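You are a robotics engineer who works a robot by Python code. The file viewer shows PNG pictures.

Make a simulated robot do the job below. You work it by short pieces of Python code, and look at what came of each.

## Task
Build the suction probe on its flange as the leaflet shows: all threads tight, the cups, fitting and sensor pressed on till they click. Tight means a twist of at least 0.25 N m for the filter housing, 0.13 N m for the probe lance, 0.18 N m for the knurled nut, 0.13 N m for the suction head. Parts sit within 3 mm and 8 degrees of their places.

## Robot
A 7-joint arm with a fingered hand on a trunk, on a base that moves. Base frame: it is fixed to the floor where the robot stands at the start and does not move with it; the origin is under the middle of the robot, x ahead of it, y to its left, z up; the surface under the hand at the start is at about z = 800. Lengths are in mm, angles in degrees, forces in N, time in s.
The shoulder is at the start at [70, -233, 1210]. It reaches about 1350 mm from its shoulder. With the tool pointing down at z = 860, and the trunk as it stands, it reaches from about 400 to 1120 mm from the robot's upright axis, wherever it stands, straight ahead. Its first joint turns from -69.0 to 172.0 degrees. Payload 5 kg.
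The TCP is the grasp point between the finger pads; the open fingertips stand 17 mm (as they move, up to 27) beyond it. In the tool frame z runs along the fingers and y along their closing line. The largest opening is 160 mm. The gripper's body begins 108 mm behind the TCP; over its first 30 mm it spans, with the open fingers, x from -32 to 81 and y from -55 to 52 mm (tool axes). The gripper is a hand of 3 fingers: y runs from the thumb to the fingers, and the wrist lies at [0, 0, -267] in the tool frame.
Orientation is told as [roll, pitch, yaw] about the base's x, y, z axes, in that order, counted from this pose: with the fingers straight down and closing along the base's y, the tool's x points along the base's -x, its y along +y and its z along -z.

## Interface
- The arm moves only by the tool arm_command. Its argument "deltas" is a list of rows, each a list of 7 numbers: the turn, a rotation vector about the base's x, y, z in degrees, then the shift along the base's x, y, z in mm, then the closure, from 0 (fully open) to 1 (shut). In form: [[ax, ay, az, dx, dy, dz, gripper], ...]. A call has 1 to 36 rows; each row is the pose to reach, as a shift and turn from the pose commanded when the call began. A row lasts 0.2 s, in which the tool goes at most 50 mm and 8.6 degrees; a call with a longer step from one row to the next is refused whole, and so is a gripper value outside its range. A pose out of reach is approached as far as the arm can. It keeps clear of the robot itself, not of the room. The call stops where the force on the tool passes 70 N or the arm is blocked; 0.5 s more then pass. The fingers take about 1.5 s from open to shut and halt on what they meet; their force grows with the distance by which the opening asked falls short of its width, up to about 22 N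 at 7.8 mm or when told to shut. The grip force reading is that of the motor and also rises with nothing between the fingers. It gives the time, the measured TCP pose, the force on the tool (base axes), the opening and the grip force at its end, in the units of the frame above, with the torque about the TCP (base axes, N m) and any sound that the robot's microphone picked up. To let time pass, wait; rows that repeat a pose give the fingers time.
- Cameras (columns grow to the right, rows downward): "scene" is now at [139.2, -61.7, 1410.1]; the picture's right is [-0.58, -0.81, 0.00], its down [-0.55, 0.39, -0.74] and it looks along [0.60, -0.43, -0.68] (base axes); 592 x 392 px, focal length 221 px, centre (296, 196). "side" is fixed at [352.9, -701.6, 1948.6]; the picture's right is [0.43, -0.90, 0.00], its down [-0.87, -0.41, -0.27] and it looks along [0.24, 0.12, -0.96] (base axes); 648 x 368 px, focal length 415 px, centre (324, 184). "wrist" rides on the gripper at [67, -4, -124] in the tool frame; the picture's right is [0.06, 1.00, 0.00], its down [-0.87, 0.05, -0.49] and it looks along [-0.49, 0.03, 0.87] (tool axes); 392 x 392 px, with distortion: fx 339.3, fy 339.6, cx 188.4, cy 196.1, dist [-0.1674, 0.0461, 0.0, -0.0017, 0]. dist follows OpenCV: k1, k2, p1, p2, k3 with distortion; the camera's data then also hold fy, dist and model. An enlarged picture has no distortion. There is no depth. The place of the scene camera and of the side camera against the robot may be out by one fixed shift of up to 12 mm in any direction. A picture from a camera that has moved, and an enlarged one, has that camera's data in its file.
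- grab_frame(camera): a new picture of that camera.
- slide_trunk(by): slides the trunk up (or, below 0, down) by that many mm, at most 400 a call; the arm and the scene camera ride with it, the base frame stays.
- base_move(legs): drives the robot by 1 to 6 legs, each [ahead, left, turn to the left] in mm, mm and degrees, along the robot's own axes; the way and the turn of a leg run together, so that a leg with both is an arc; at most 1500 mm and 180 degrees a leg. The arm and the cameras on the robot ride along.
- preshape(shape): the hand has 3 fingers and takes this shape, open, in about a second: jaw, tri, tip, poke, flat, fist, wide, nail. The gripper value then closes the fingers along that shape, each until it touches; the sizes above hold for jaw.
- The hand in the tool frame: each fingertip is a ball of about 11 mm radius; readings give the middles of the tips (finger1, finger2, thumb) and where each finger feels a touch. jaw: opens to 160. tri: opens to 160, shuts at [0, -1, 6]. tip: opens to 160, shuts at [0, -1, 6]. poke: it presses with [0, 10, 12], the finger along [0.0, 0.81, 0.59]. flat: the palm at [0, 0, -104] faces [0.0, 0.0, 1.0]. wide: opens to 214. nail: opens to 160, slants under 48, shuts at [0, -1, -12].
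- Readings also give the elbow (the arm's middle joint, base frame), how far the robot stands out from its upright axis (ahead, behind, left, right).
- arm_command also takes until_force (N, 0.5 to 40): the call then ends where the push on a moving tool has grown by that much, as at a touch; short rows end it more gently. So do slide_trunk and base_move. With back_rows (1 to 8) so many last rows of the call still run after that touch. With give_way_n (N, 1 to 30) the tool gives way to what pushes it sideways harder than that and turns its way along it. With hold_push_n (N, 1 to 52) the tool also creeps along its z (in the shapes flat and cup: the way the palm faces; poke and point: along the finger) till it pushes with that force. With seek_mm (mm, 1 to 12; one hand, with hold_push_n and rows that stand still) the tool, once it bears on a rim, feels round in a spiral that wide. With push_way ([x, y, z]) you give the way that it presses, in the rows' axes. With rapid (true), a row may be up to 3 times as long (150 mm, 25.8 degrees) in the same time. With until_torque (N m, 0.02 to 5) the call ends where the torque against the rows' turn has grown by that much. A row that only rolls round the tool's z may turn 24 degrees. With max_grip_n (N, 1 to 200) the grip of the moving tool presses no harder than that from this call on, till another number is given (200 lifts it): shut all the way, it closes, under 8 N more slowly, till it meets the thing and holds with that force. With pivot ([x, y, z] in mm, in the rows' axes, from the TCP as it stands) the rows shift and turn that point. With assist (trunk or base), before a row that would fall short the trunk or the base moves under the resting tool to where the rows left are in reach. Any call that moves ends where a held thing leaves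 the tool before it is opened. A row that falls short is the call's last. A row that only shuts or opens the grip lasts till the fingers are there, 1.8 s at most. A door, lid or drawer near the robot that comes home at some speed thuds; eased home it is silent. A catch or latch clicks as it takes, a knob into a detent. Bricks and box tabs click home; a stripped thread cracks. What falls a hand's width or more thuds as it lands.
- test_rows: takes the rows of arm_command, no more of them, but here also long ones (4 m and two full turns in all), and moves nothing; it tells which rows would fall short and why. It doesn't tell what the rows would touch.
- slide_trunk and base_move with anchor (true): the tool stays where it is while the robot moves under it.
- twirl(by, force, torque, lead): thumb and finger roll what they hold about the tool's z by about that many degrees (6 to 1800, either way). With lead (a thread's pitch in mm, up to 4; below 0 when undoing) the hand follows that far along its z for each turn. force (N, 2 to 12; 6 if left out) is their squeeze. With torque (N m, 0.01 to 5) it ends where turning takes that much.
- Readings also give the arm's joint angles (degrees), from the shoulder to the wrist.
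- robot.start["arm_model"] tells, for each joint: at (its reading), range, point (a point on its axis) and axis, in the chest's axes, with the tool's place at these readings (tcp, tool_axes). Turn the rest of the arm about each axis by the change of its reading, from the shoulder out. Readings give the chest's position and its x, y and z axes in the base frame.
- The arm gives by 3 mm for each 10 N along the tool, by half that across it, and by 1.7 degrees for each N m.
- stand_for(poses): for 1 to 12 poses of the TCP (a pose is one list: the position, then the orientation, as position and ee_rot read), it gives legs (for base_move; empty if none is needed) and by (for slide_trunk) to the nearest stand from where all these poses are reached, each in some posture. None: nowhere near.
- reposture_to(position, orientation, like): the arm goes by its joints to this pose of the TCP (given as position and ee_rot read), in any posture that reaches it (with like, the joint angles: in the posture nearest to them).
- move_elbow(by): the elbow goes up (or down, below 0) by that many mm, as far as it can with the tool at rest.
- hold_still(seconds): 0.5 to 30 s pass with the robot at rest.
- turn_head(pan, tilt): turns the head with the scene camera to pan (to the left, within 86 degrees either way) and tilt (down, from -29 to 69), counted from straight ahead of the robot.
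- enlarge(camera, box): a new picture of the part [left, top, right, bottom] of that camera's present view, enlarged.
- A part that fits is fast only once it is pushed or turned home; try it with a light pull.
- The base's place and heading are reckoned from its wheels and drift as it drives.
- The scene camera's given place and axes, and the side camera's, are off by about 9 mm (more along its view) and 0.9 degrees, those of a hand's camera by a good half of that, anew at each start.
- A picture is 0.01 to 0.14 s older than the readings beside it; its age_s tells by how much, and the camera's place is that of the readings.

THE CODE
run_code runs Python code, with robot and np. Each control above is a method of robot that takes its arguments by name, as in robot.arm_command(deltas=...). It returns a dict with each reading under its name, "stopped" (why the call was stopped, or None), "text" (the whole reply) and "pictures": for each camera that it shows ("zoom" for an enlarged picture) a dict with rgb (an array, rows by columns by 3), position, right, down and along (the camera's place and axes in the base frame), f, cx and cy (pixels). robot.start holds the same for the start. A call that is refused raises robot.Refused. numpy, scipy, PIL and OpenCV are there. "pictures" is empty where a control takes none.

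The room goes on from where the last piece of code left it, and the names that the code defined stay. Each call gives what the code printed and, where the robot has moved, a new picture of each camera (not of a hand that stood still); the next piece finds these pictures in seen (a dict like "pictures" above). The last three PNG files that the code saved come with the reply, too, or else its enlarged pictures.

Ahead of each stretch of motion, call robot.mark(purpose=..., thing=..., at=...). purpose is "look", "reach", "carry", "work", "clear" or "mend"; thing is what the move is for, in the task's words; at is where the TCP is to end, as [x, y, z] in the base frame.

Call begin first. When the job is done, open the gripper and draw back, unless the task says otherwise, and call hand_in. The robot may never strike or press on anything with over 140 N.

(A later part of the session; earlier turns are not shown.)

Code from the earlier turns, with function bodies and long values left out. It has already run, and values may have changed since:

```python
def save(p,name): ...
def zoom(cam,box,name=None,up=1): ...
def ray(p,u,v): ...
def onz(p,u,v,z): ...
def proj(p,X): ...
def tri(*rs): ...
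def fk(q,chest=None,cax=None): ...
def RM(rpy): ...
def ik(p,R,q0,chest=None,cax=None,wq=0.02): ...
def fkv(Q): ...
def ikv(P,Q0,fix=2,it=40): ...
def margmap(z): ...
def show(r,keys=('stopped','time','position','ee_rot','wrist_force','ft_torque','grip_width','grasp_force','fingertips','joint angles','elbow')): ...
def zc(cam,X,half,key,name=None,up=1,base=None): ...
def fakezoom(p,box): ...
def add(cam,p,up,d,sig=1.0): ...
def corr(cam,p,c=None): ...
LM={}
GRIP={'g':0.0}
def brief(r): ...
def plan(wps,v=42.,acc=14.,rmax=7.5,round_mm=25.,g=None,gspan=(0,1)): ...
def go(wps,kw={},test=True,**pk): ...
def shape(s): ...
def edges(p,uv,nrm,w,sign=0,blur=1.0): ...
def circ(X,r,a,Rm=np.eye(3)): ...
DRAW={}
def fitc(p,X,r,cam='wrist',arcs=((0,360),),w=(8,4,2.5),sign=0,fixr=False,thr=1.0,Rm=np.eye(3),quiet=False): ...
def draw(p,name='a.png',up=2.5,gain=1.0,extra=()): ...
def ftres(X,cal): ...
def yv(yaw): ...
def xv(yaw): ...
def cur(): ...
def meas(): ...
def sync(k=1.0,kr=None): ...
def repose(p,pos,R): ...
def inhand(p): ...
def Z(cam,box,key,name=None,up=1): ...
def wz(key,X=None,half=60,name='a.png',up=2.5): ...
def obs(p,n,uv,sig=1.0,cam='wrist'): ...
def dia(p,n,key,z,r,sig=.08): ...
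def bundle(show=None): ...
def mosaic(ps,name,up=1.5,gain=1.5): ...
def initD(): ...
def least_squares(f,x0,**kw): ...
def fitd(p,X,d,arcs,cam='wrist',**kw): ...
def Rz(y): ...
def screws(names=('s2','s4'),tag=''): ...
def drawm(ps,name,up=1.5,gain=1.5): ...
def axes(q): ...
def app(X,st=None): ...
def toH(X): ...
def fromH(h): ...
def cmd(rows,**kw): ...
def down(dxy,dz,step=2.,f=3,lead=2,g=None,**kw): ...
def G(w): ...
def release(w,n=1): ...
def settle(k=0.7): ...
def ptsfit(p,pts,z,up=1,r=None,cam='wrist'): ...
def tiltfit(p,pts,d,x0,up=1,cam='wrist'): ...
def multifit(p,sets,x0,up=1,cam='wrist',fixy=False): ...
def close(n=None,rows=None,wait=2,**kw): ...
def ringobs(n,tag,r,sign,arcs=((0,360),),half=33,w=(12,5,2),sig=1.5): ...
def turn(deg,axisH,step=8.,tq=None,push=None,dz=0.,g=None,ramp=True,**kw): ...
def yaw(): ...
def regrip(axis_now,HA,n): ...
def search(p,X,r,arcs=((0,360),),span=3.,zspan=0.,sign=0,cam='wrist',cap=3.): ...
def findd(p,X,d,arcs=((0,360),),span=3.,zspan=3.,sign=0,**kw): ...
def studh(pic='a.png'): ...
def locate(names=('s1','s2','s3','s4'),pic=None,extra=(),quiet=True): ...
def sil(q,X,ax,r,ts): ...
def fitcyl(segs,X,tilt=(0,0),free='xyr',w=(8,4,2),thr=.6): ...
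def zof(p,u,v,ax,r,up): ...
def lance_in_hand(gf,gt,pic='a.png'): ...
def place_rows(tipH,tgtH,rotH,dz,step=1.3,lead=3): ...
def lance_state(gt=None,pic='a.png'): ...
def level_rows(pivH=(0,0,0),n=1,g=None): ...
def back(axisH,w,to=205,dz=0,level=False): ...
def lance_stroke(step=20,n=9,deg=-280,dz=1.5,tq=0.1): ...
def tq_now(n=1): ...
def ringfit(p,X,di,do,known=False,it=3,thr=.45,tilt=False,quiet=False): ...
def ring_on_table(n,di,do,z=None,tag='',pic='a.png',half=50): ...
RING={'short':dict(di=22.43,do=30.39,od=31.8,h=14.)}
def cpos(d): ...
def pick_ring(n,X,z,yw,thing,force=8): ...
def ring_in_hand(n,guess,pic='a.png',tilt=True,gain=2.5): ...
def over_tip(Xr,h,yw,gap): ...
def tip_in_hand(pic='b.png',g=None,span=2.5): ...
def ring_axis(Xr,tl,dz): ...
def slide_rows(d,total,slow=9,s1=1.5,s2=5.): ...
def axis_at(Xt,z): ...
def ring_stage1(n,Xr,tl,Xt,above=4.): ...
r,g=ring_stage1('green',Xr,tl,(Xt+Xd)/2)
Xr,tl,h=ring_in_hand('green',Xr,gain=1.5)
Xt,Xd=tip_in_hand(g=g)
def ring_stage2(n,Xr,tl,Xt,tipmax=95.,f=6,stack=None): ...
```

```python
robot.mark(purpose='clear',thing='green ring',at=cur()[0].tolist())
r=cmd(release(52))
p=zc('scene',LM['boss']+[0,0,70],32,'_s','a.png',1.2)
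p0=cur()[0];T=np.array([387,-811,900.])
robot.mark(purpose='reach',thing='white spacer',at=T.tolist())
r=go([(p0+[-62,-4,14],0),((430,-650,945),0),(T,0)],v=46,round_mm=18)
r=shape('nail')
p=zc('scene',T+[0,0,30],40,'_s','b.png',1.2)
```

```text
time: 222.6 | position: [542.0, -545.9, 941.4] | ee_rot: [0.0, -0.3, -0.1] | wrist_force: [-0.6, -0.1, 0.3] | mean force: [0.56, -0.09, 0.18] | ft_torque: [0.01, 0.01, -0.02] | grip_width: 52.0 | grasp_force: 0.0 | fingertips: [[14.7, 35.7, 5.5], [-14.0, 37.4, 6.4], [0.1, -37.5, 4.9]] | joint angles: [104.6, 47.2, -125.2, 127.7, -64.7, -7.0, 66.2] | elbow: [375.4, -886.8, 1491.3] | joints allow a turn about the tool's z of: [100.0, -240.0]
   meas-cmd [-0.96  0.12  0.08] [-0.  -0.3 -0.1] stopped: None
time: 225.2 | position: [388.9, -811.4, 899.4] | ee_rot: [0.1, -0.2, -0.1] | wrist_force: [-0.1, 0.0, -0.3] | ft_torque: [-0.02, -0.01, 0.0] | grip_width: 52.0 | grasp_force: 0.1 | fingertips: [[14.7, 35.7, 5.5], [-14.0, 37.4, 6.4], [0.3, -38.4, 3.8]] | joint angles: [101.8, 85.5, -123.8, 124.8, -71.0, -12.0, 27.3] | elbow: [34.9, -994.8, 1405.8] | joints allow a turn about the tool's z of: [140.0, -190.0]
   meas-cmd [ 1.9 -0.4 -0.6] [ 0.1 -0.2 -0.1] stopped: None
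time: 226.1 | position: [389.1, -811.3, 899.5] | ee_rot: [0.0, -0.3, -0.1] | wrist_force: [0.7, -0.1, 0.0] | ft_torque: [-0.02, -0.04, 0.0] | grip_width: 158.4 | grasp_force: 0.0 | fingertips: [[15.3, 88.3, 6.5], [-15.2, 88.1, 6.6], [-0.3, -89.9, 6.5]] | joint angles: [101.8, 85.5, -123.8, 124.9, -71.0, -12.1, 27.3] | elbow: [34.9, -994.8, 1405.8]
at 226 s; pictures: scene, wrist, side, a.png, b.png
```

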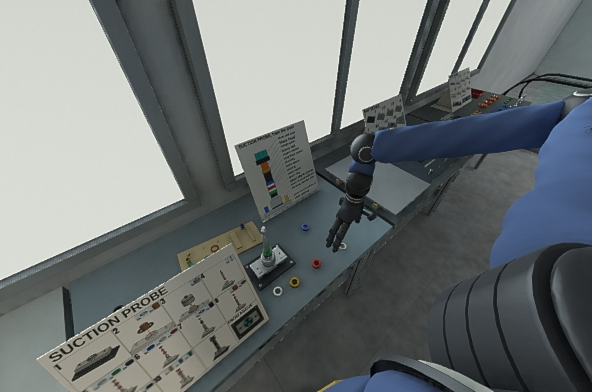

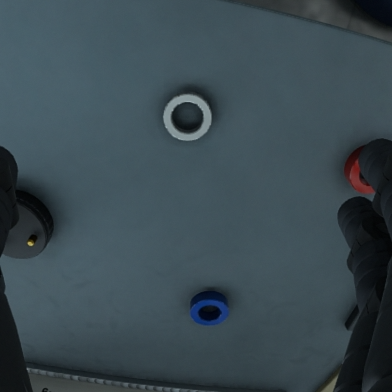

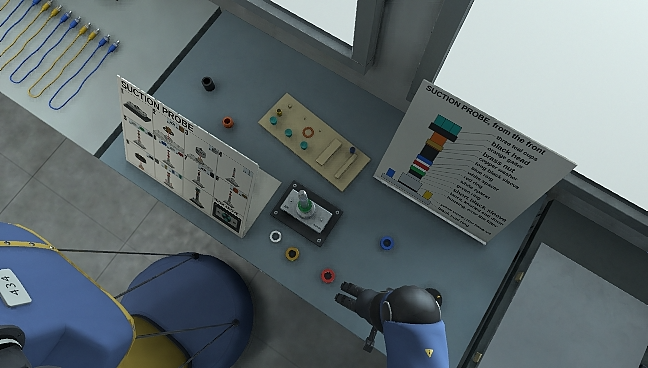

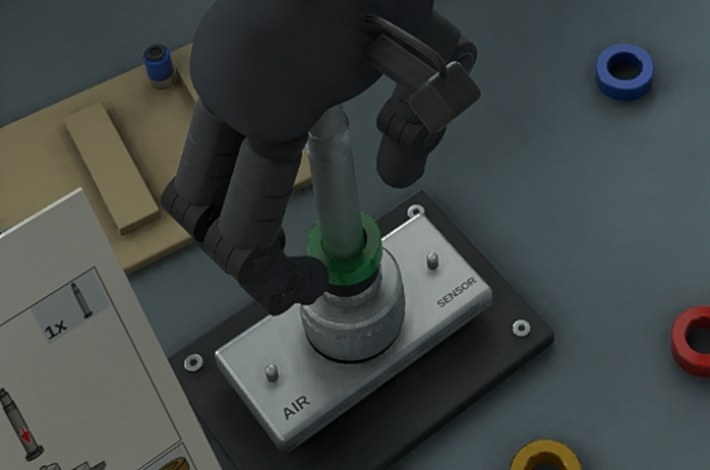

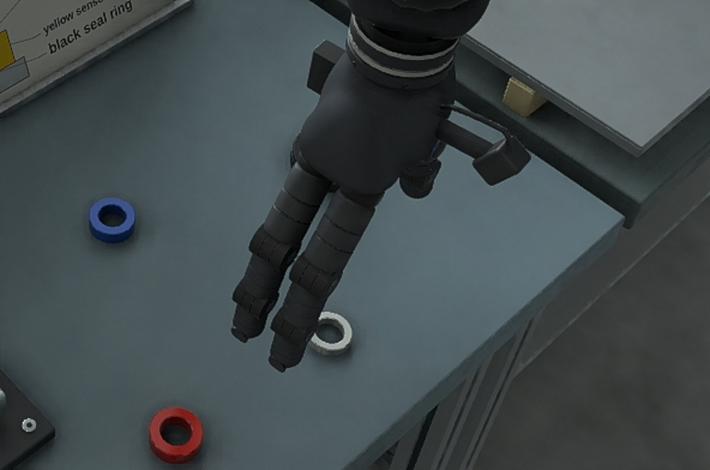

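```python
settle()
p,X,di,do=ring_on_table('white2',22.4,30.5,806.5,half=40)
draw(p,'a.png',2.5,1.2)
T=X-cpos(32)*yv(0);T[2]=840
r=go([(T,0)],v=20,acc=8,g=G(44))
settle()
p,X,di,do=ring_on_table('white2',22.4,30.5,806.5,half=90)
draw(p,'b.png',2.,1.5)
p=zc('scene',T+[0,0,0],22,'_s','c.png',1.5)
```

```text
settle [ 1.7  -0.28 -0.29] -> [ 388.19 -811.2   899.8 ]
ring [ 385.63 -811.34  806.5 ] di 22.02 do 31.11 tilt [0. 0.] good 0.62
time: 227.6 | position: [385.1, -811.3, 840.2] | ee_rot: [0.0, -0.2, -0.1] | wrist_force: [0.2, 0.3, -0.5] | ft_torque: [-0.04, 0.0, 0.02] | grip_width: 89.8 | grasp_force: 0.0 | fingertips: [[14.5, 49.3, 6.2], [-15.5, 48.9, 6.2], [-0.2, -60.6, 5.0]] | joint angles: [95.5, 83.3, -125.7, 121.6, -63.2, -15.2, 24.7] | elbow: [52.2, -994.4, 1397.4] | joints allow a turn about the tool's z of: [140.0, -190.0]
   meas-cmd [-0.53  3.04  0.2 ] [-0.  -0.2 -0.1] stopped: None
settle [-0.3   1.78  0.42] -> [ 385.42 -813.1   840.3 ]
ring [ 386.68 -811.37  806.5 ] di 22.03 do 30.91 tilt [0. 0.] good 0.67
at 228 s; pictures: scene, wrist, side, a.png, b.png, c.png
```

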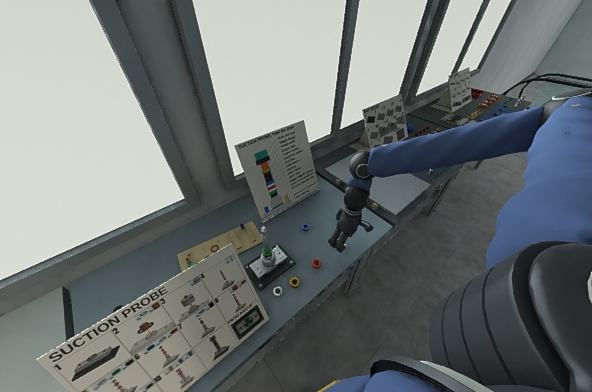

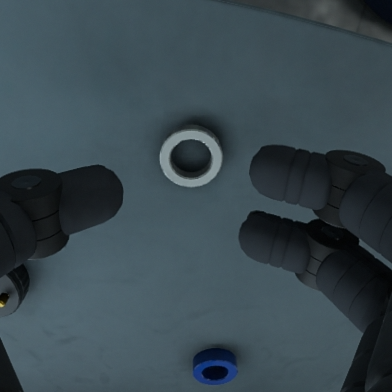

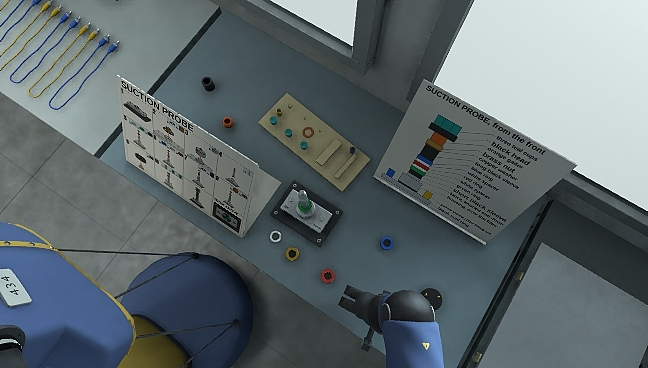

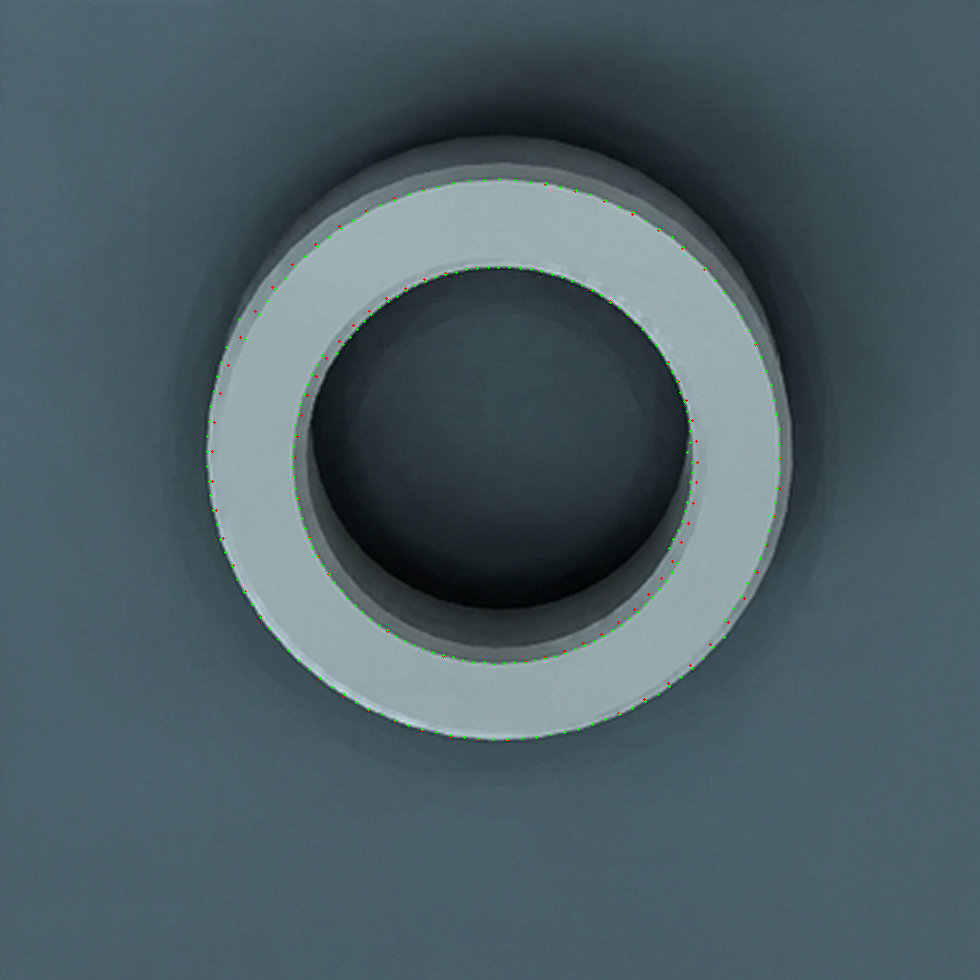

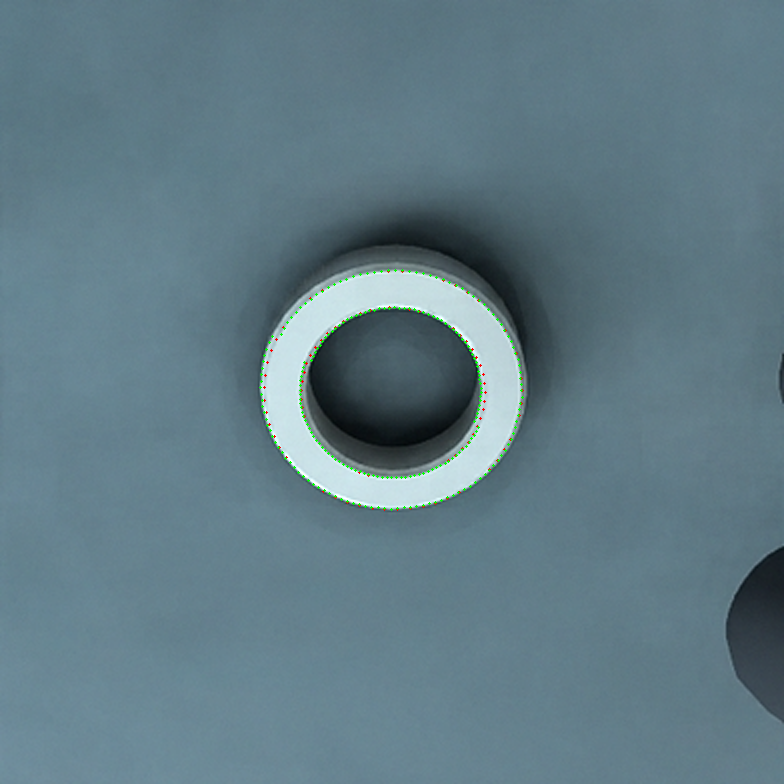

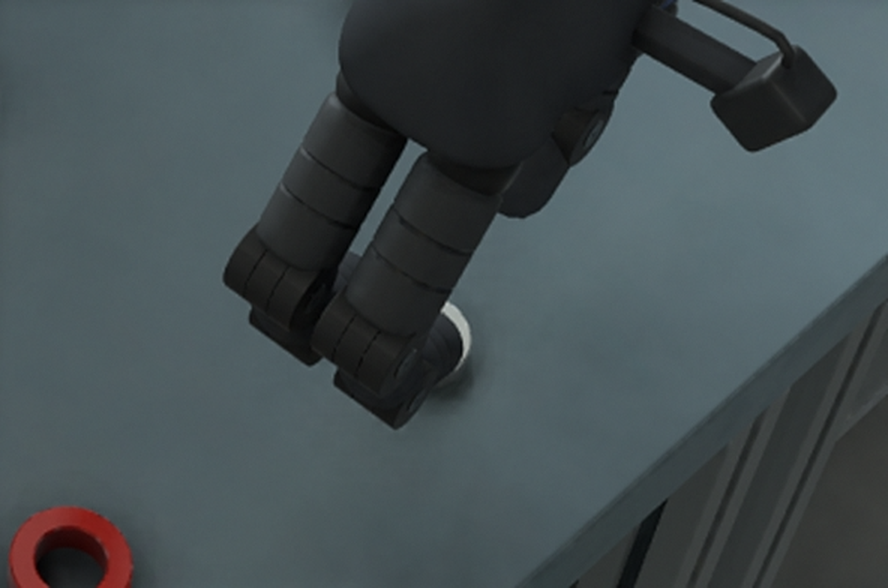

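```python
r=robot.grab_frame(camera='wrist');print(r['text']);print([k for k in r])
p=Z('wrist',[40,100,330,300],'_w',None);draw(p,'a.png',1.3,2.5)
p=zc('side',cur()[0],22,'_s',None);draw(p,'b.png',1.5,2.)
```

```text
taken
['stopped', 'text', 'taken', 'pictures']
at 228 s; pictures: a.png, b.png
```

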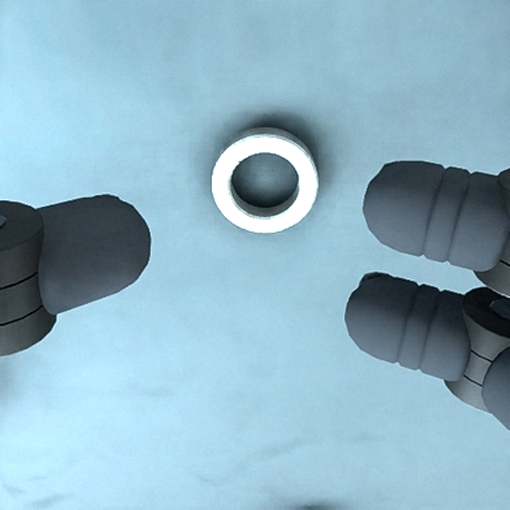

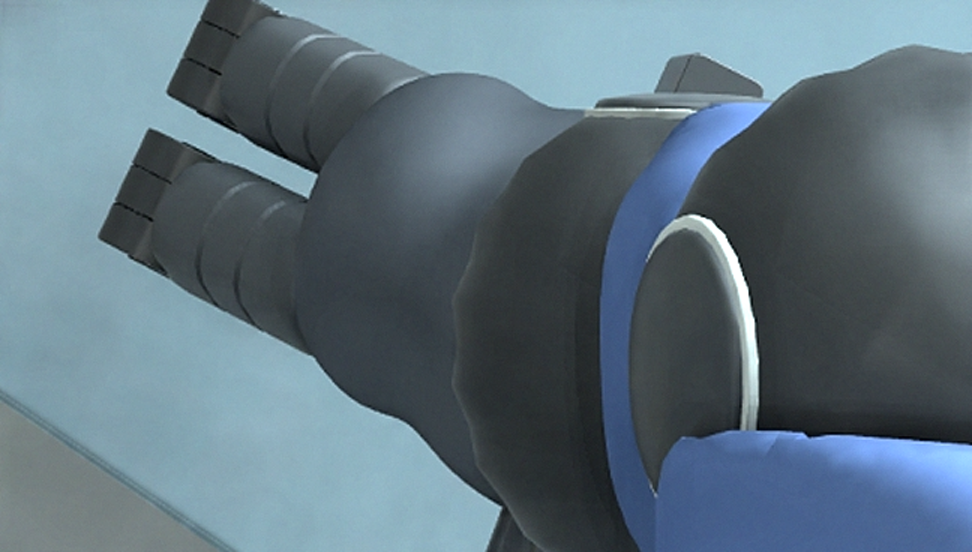

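```python
T=X-cpos(32)*yv(0);d=(T-cur()[0])[:2];print(d)
zs=[4,9,14,18]+list(np.arange(20,44,2.))
rows=[[0,0,0,d[0]*min(1,(i+1)/2),d[1]*min(1,(i+1)/2),-z,GRIP['g']] for i,z in enumerate(zs)]
r=cmd(rows,until_force=2.5)
p=wz('_w',X,90,None);draw(p,'a.png',2,1.8)
p=zc('scene',cur()[0],22,'_s',None);draw(p,'b.png',1.5,1.8)
```

```text
[ 1.26 -1.27]
time: 232.0 | position: [385.6, -815.6, 799.2] | ee_rot: [0.0, -0.3, -0.1] | wrist_force: [-0.8, 0.6, 1.8] | ft_torque: [0.01, -0.01, 0.02] | grip_width: 42.9 | grasp_force: 0.0 | fingertips: [[15.0, 33.4, -12.1], [-15.8, 32.7, -12.5], [-0.1, -34.5, -12.9]] | touch: [[19.9, 26.3, -1.7], [-11.2, 26.0, -0.9], -] | joint angles: [87.4, 81.6, -122.2, 118.6, -58.5, -16.7, 22.6] | elbow: [67.5, -996.8, 1382.7] | joints allow a turn about the tool's z of: [150.0, -190.0]
   meas-cmd [-1.08 -1.23  0.9 ] [-0.  -0.3 -0.1] stopped: None
at 232 s; pictures: scene, wrist, side, a.png, b.png
```

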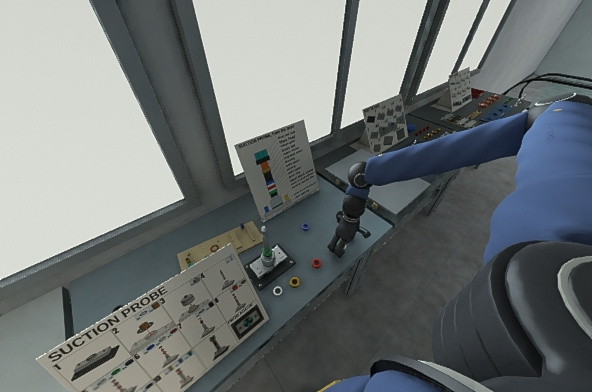

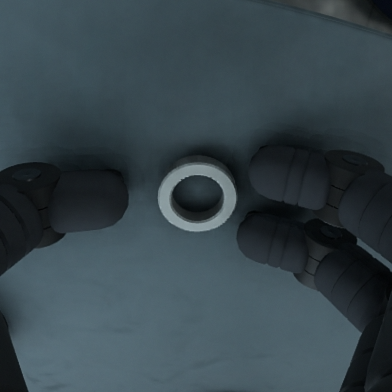

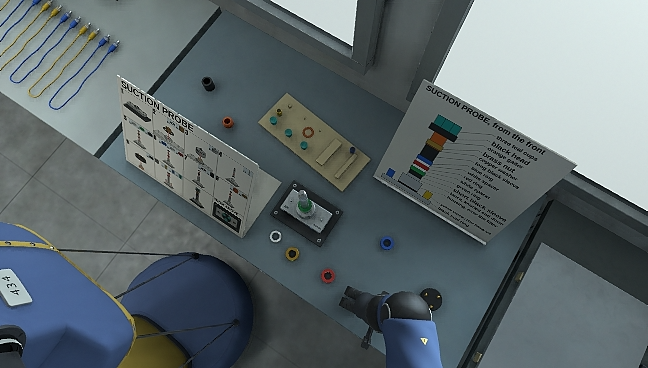

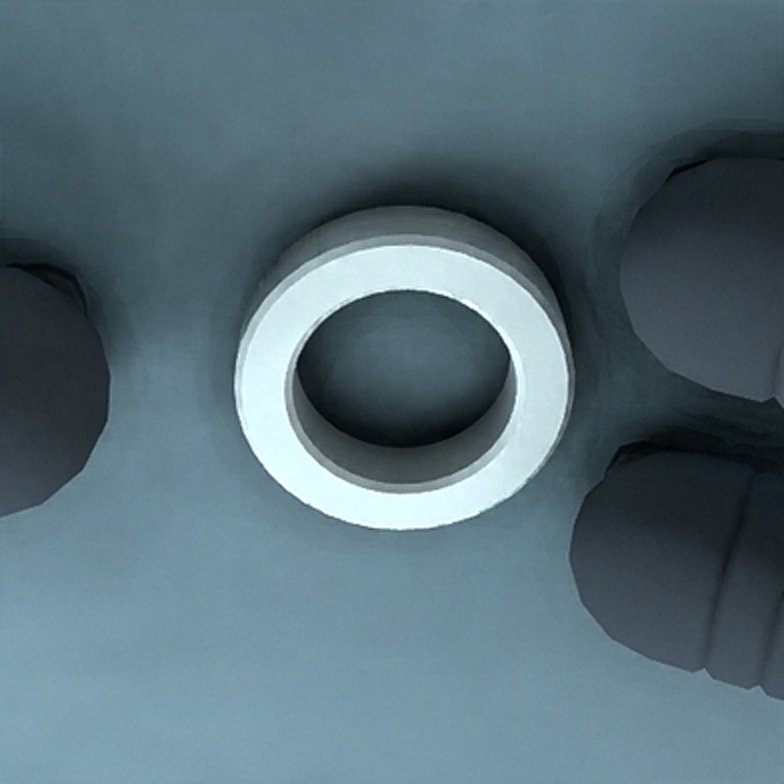

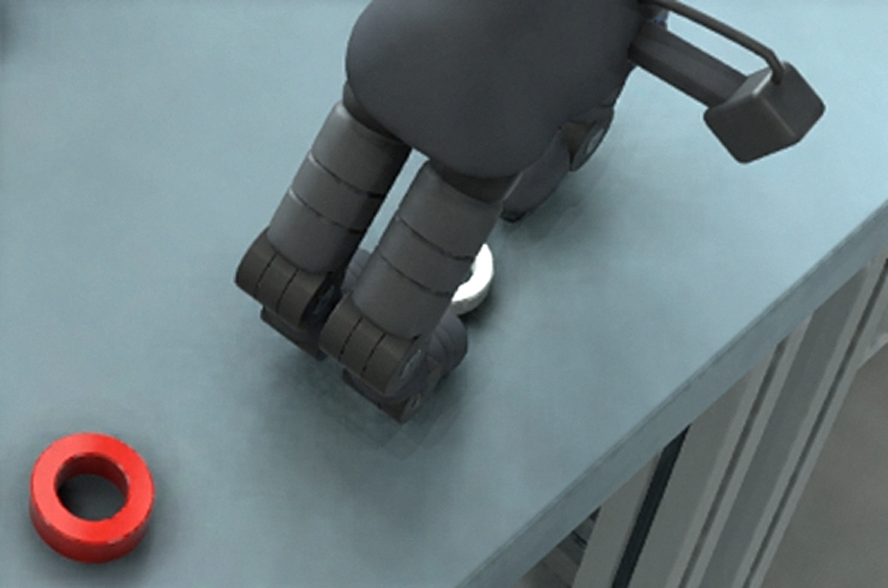

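```python
RING['white']=dict(di=22.3,do=30.6,od=32,h=6.5)
Xr,tl,h=ring_in_hand('white',np.array([0,3.5,7.]),pic=None,tilt=False)
r=close(6,wait=3,hold_push_n=3)
Xr,tl,h=ring_in_hand('white',Xr,gain=1.3)
```

```text
ring [0.76 4.43 7.49] di 22.30 do 30.60 tilt [0. 0.] good 0.67
time: 233.7 | position: [386.4, -816.1, 798.7] | ee_rot: [0.0, -0.3, -0.1] | wrist_force: [0.4, 0.6, 2.2] | mean force: [-0.04, 0.17, 1.75] | ft_torque: [0.01, 0.0, -0.04] | grip_width: 20.7 | grasp_force: 6.0 | fingertips: [[15.1, 19.9, -12.0], [-15.1, 19.1, -11.6], [0.7, -23.5, -14.3]] | touch: [[10.5, 13.3, -4.4], [-10.3, 13.0, -4.3], [-0.6, -14.9, -9.3]] | joint angles: [87.3, 81.6, -122.2, 118.5, -58.4, -16.6, 22.5] | elbow: [67.5, -996.8, 1382.7] | joints allow a turn about the tool's z of: [150.0, -190.0]
   meas-cmd [-0.28 -1.73  0.4 ] [-0.  -0.3 -0.1] stopped: None
ring [-0.12  0.11  8.14] di 22.30 do 30.60 tilt [-0.06  0.31] good 0.48
at 234 s; pictures: scene, wrist, side, a.png
```

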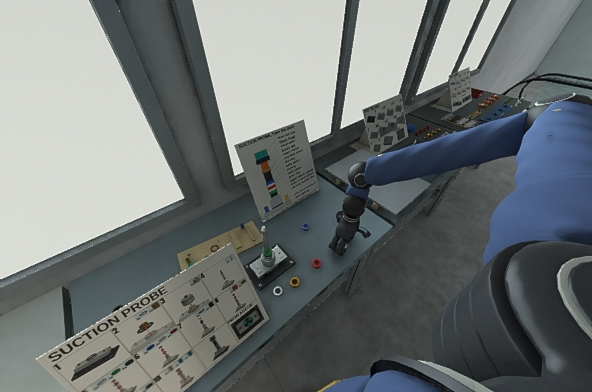

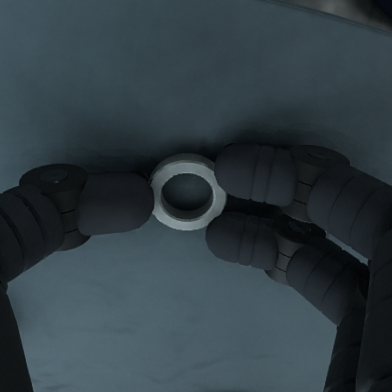

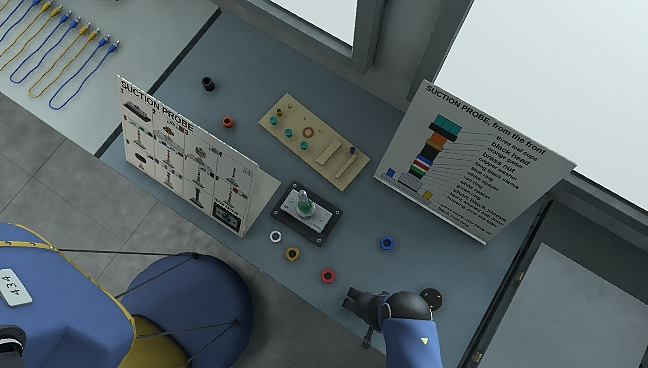

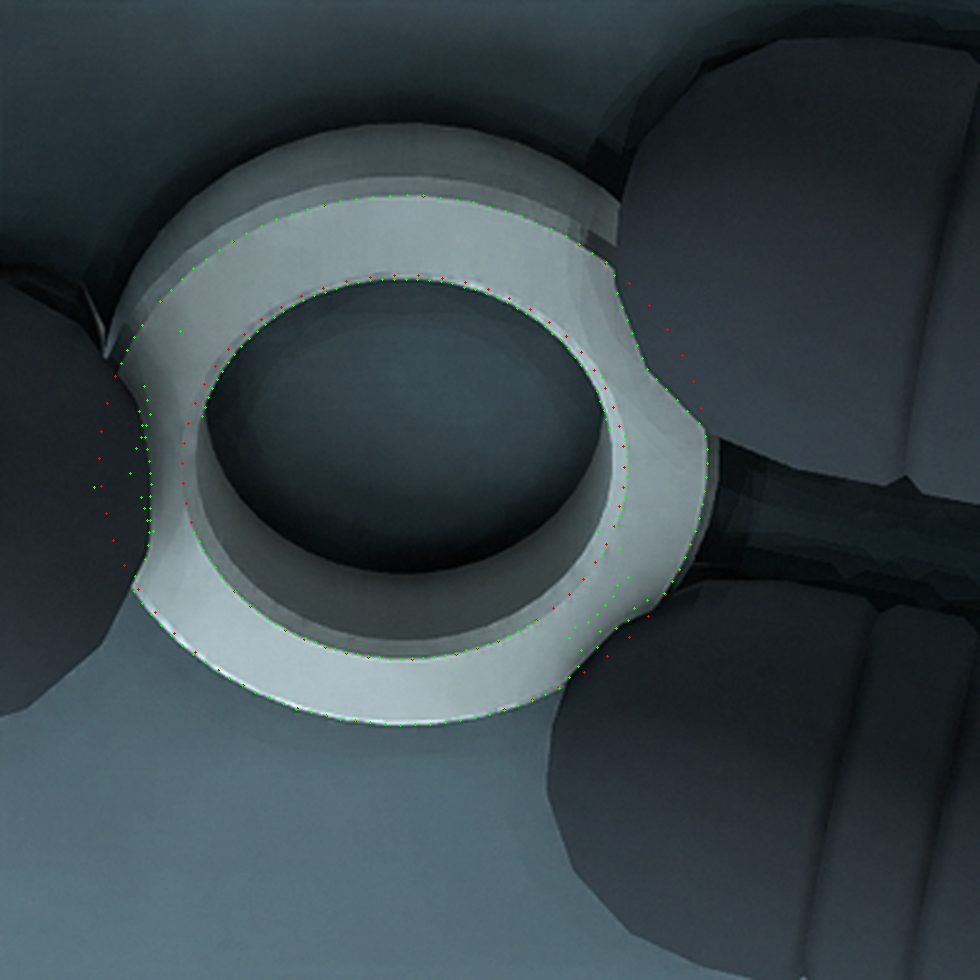

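```python
T=over_tip(Xr,6.5,0,9)
robot.mark(purpose='carry',thing='white spacer',at=T.tolist())
r=cmd([[0,0,0,0,0,z,1.0] for z in (5,13,21,29)])
Xr,tl,h=ring_in_hand('white',Xr,gain=1.3)
```

```text
time: 234.9 | position: [386.5, -816.4, 827.0] | ee_rot: [0.0, -0.3, -0.1] | wrist_force: [1.1, -0.4, 0.1] | ft_torque: [0.0, -0.04, 0.0] | grip_width: 20.3 | grasp_force: 6.3 | fingertips: [[15.1, 19.9, -12.0], [-15.1, 19.1, -11.6], [0.3, -24.0, -12.8]] | touch: [[9.6, 12.6, -3.6], [-9.2, 12.1, -4.3], [-0.2, -14.4, -9.9]] | joint angles: [89.0, 83.2, -120.1, 120.3, -62.3, -15.7, 23.4] | elbow: [54.6, -994.1, 1386.4] | joints allow a turn about the tool's z of: [150.0, -190.0]
   meas-cmd [-0.18 -2.03 -0.7 ] [-0.  -0.3 -0.1] stopped: None
ring [-0.17  0.4   7.91] di 22.30 do 30.60 tilt [0.01 1.11] good 0.50
at 235 s; pictures: scene, wrist, side, a.png
```

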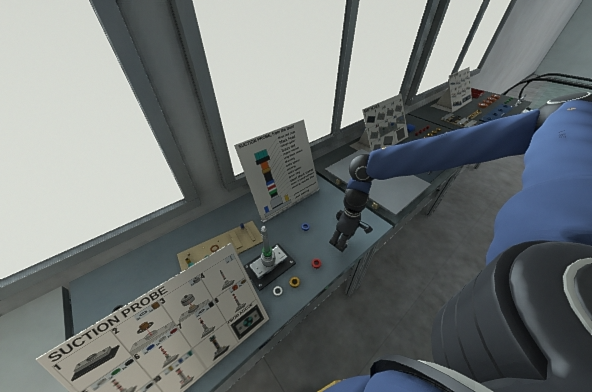

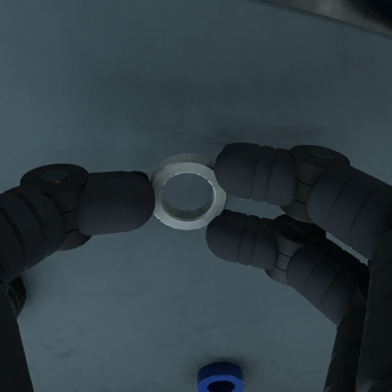

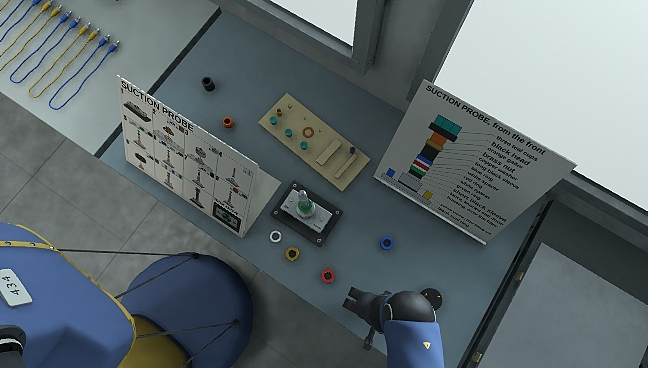

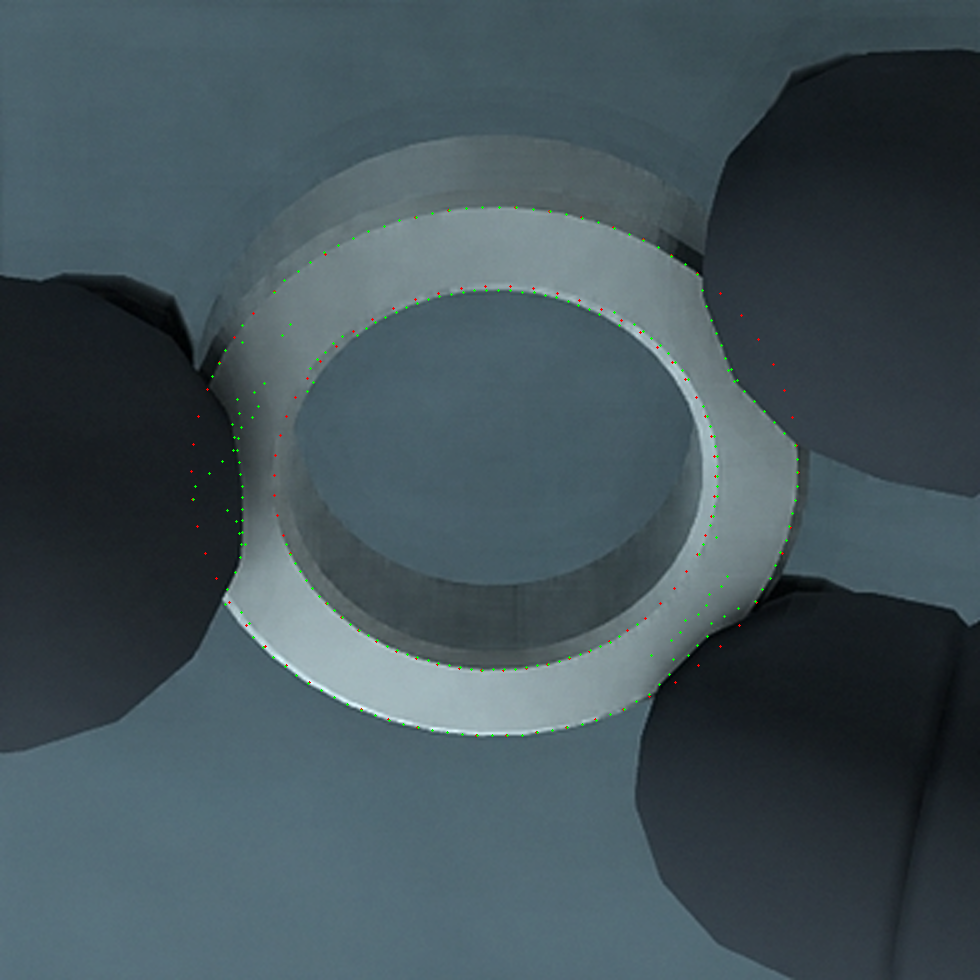

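```python
T=over_tip(Xr,6.5,0,6)
r=go([((410,-775,930),0),((480,-650,1055),0),((535,-560,1068),0),(T,0)],v=46,acc=11,round_mm=14)
settle();locate()
Xr,tl,h=ring_in_hand('white',Xr,gain=1.3)
Xt,Xd=tip_in_hand()
```

```text
time: 237.8 | position: [545.4, -545.1, 1038.7] | ee_rot: [-0.1, -0.2, -0.1] | wrist_force: [0.5, -0.2, 0.0] | ft_torque: [-0.03, 0.01, -0.01] | grip_width: 20.1 | grasp_force: 6.1 | fingertips: [[15.1, 19.9, -12.0], [-15.1, 19.1, -11.6], [0.3, -24.0, -12.8]] | touch: [[8.9, 13.3, -4.5], [-9.0, 11.7, -4.5], [0.5, -14.9, -9.3]] | joint angles: [110.6, 49.6, -117.7, 131.1, -72.8, 1.9, 68.8] | elbow: [345.1, -899.8, 1528.0] | joints allow a turn about the tool's z of: [100.0, -240.0]
   meas-cmd [ 1.27 -0.22 -3.26] [-0.1 -0.2 -0.1] stopped: None
settle [ 0.55 -0.85 -2.42] -> [ 544.52 -545.47 1040.27]
station [-0.54 -0.01  0.32 -0.02 -0.08  0.08] ['s1', 's2', 's3', 's4'] res 1.107256558441956
ring [-0.23  0.39  8.29] di 22.30 do 30.60 tilt [0.77 0.57] good 0.44
tip: screws [-0.79  1.71 -2.63] circle at that z [ 0.17  1.14 -2.63] by its size [ 0.08  1.14 -2.46]
at 238 s; pictures: scene, wrist, side, a.png, b.png
```

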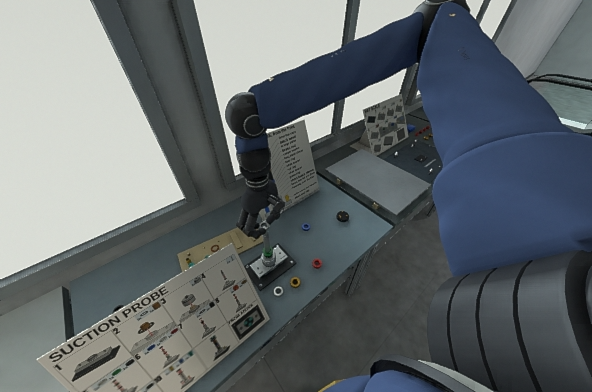

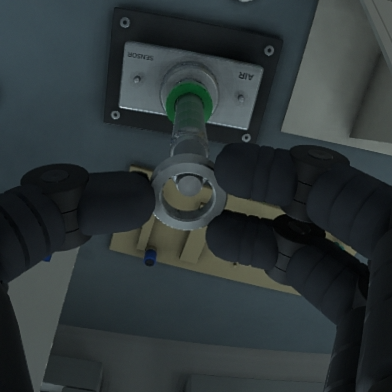

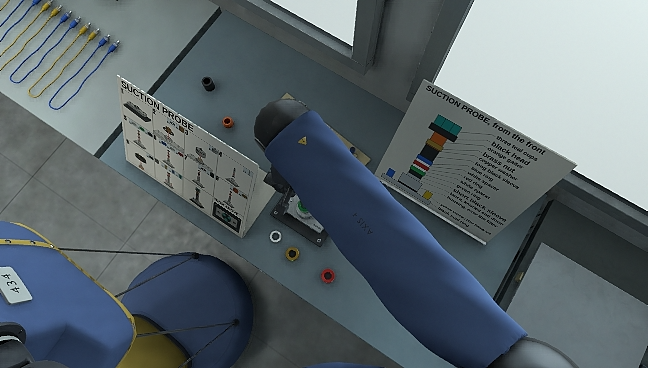

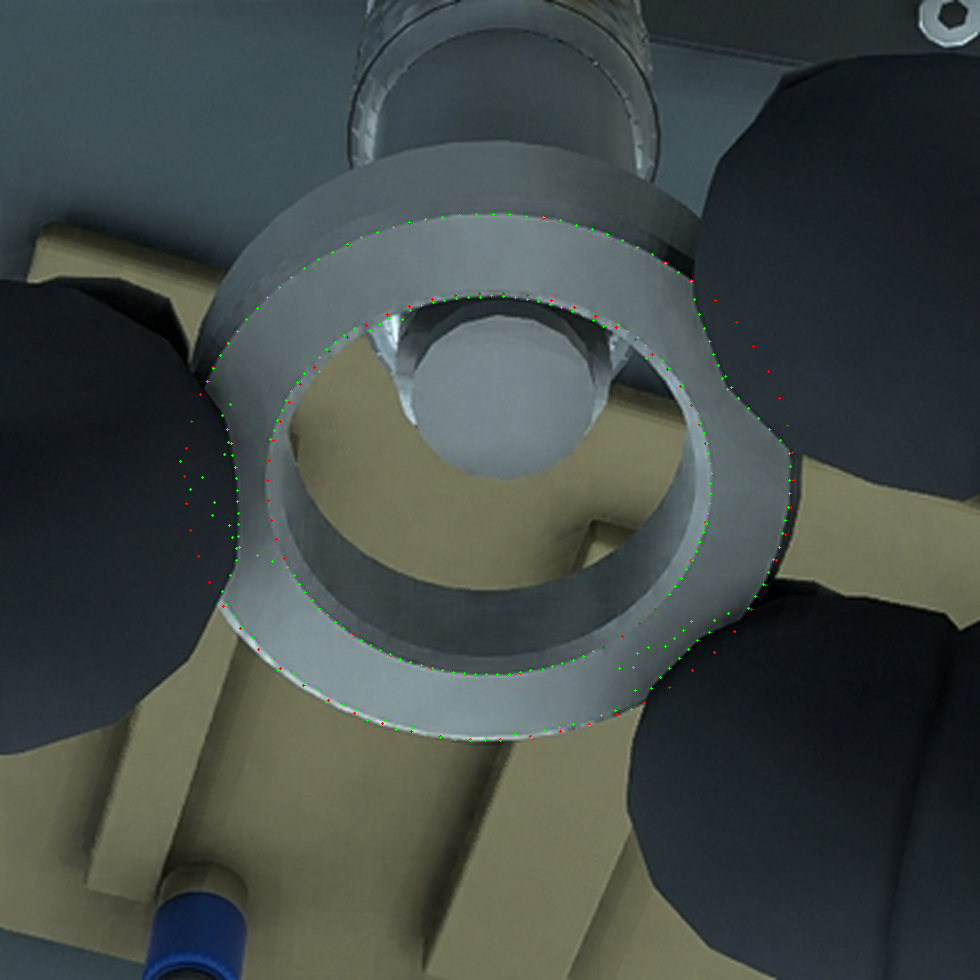

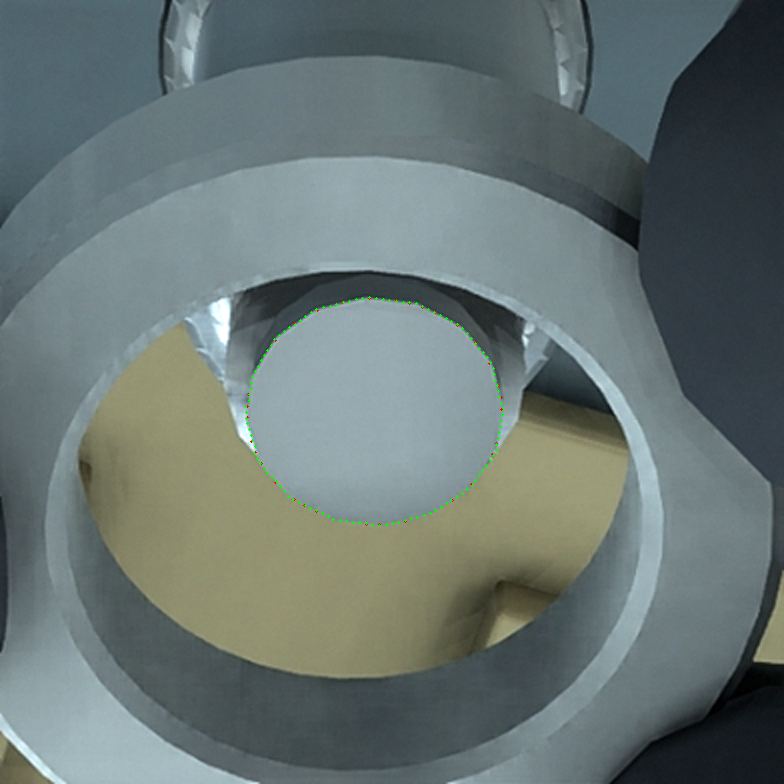

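```python
def ring_stage1(n,Xr,tl,Xt,above=4.,bias=(0,0)):
    hh=RING[n]['h'];bot=ring_axis(Xr,tl,-hh);dz=bot[2]-(Xt[2]-35+above)
    dH=axis_at(Xt,Xt[2]-35)-bot;d=fromH([dH[0],dH[1],0])-cur()[0]+np.r_[bias,0]
    print('shift',d,'down',dz)
    r=cmd(slide_rows(d,dz,slow=5,s1=2.5,s2=5),until_force=4)
    settle();return r,Xt+np.array([-dH[0],-dH[1],dz])
r,g=ring_stage1('white',Xr,np.zeros(2),(Xt+Xd)/2,above=3,bias=(0,-0.9))
locate();g[2]=toH(app(LM['tip']))[2]
Xt,Xd=tip_in_hand(g=g)
p=wz('_r',fromH(Xr),62,None);h=inhand(p)
DRAW[id(h)]=[(proj(corr('wrist',h),circ(Xr,d_/2,np.radians(np.arange(0,360,6.)),np.eye(3))),[]) for d_ in (22.3,30.6)];draw(h,'a.png',2,1.4)
```

```text
shift [ 0.12 -0.22  0.  ] down 36.331803029247276
time: 240.0 | position: [543.0, -547.1, 1003.4] | ee_rot: [0.0, -0.2, -0.1] | wrist_force: [0.9, 1.8, 1.2] | ft_torque: [-0.01, 0.02, 0.02] | grip_width: 20.1 | grasp_force: 5.9 | fingertips: [[15.1, 19.9, -12.0], [-15.1, 19.1, -11.6], [0.3, -24.0, -12.8]] | touch: [[9.2, 12.8, -2.7], [-9.2, 13.6, -3.7], [0.1, -15.4, -9.0]] | joint angles: [107.6, 49.4, -119.2, 130.0, -70.8, -1.6, 67.7] | elbow: [351.6, -898.6, 1512.7] | joints allow a turn about the tool's z of: [100.0, -240.0]
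   meas-cmd [-1.64 -1.41 -0.54] [-0.  -0.2 -0.1] stopped: None
settle [-0.21 -1.31  0.04] -> [ 544.49 -546.61 1003.96]
station [-0.4   0.91 -0.46 -0.04 -0.08  0.09] ['s2', 's3', 's4'] res 1.3000332673089663
tip: screws [ 0.    0.46 32.52] circle at that z [ 0.09  2.51 32.52] by its size [ 0.01  2.5  32.64]
at 240 s; pictures: scene, wrist, side, b.png, a.png
```

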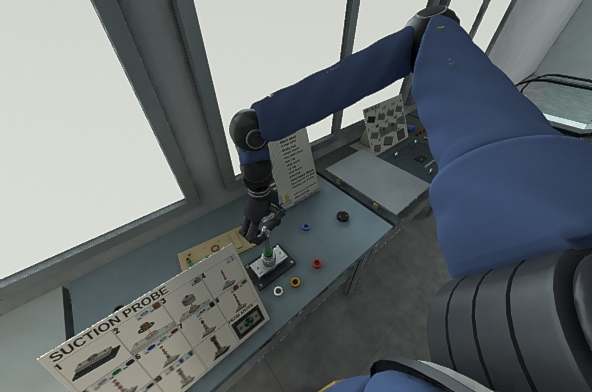

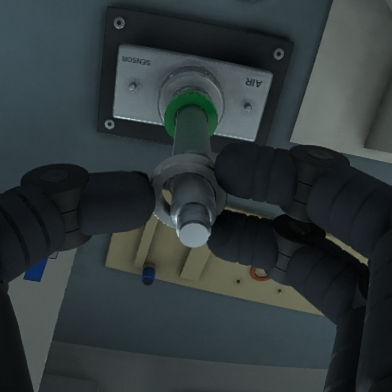

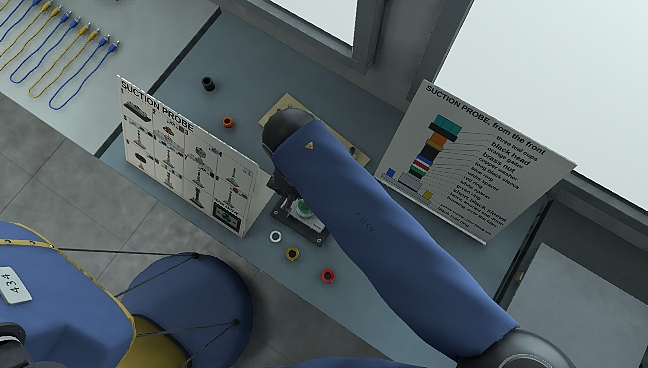

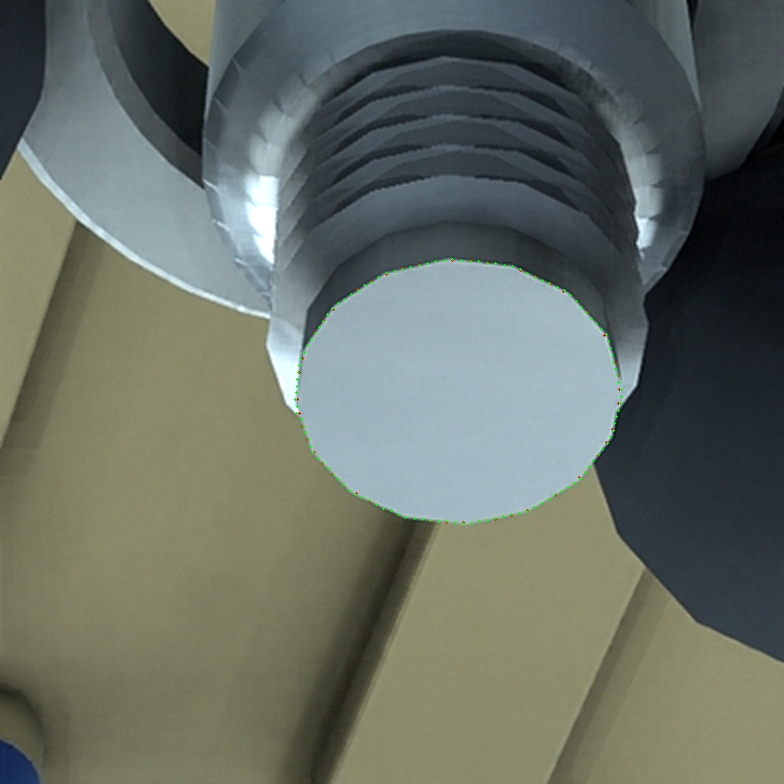

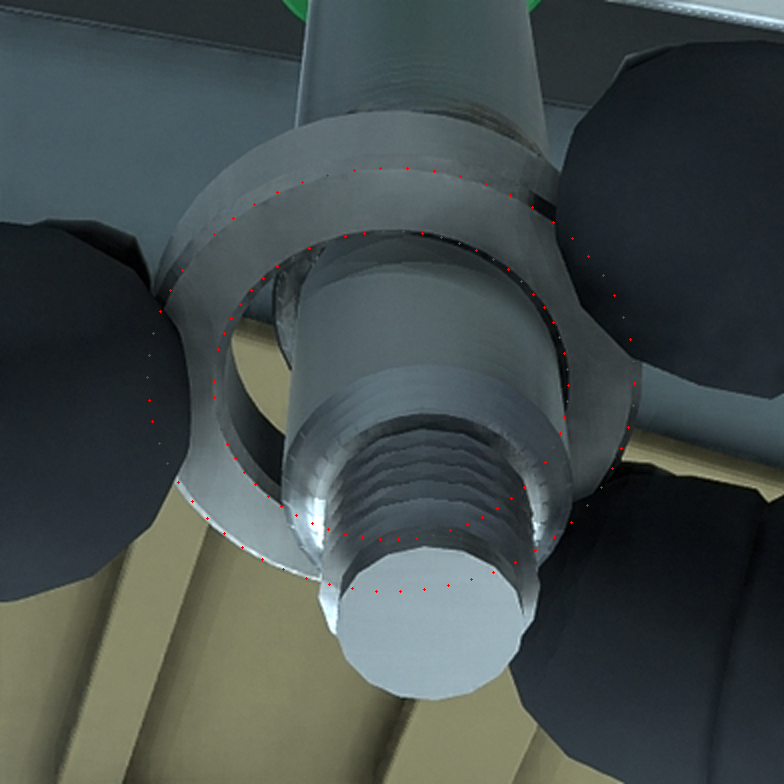

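```python
r=ring_stage2('white',Xr,np.zeros(2),(Xt+Xd)/2,f=5)
settle();locate();print('tip',toH(app(LM['tip'])))
p=wz('_r',fromH(Xr),62,None);draw(p,'a.png',2,1.5)
```

```text
shift [0.05 2.05 0.  ] gap 4.211439825440458 total 62.42355704981029
time: 243.4 | position: [545.2, -544.1, 942.1] | ee_rot: [0.0, -0.3, -0.1] | wrist_force: [-1.2, 1.2, 0.6] | ft_torque: [0.02, -0.01, -0.04] | grip_width: 19.9 | grasp_force: 6.0 | fingertips: [[15.1, 19.0, -12.4], [-15.1, 19.1, -11.6], [0.3, -24.0, -12.8]] | touch: [[8.7, 12.8, -2.8], [-8.7, 12.6, -3.5], [0.4, -16.4, -7.6]] | joint angles: [101.8, 48.2, -121.1, 127.5, -67.5, -7.4, 65.9] | elbow: [372.0, -893.5, 1472.2] | joints allow a turn about the tool's z of: [110.0, -240.0]
   meas-cmd [0.66 0.46 0.56] [-0.  -0.3 -0.1] stopped: None
settle [0.01 0.11 1.11] -> [ 544.55 -544.48  942.31]
station [ 0.01  0.51 -0.33 -0.04 -0.07  0.08] ['s2', 's3', 's4'] res 1.4259393698703964
tip [-0.89  0.1  94.48]
at 243 s; pictures: scene, wrist, side, a.png
```

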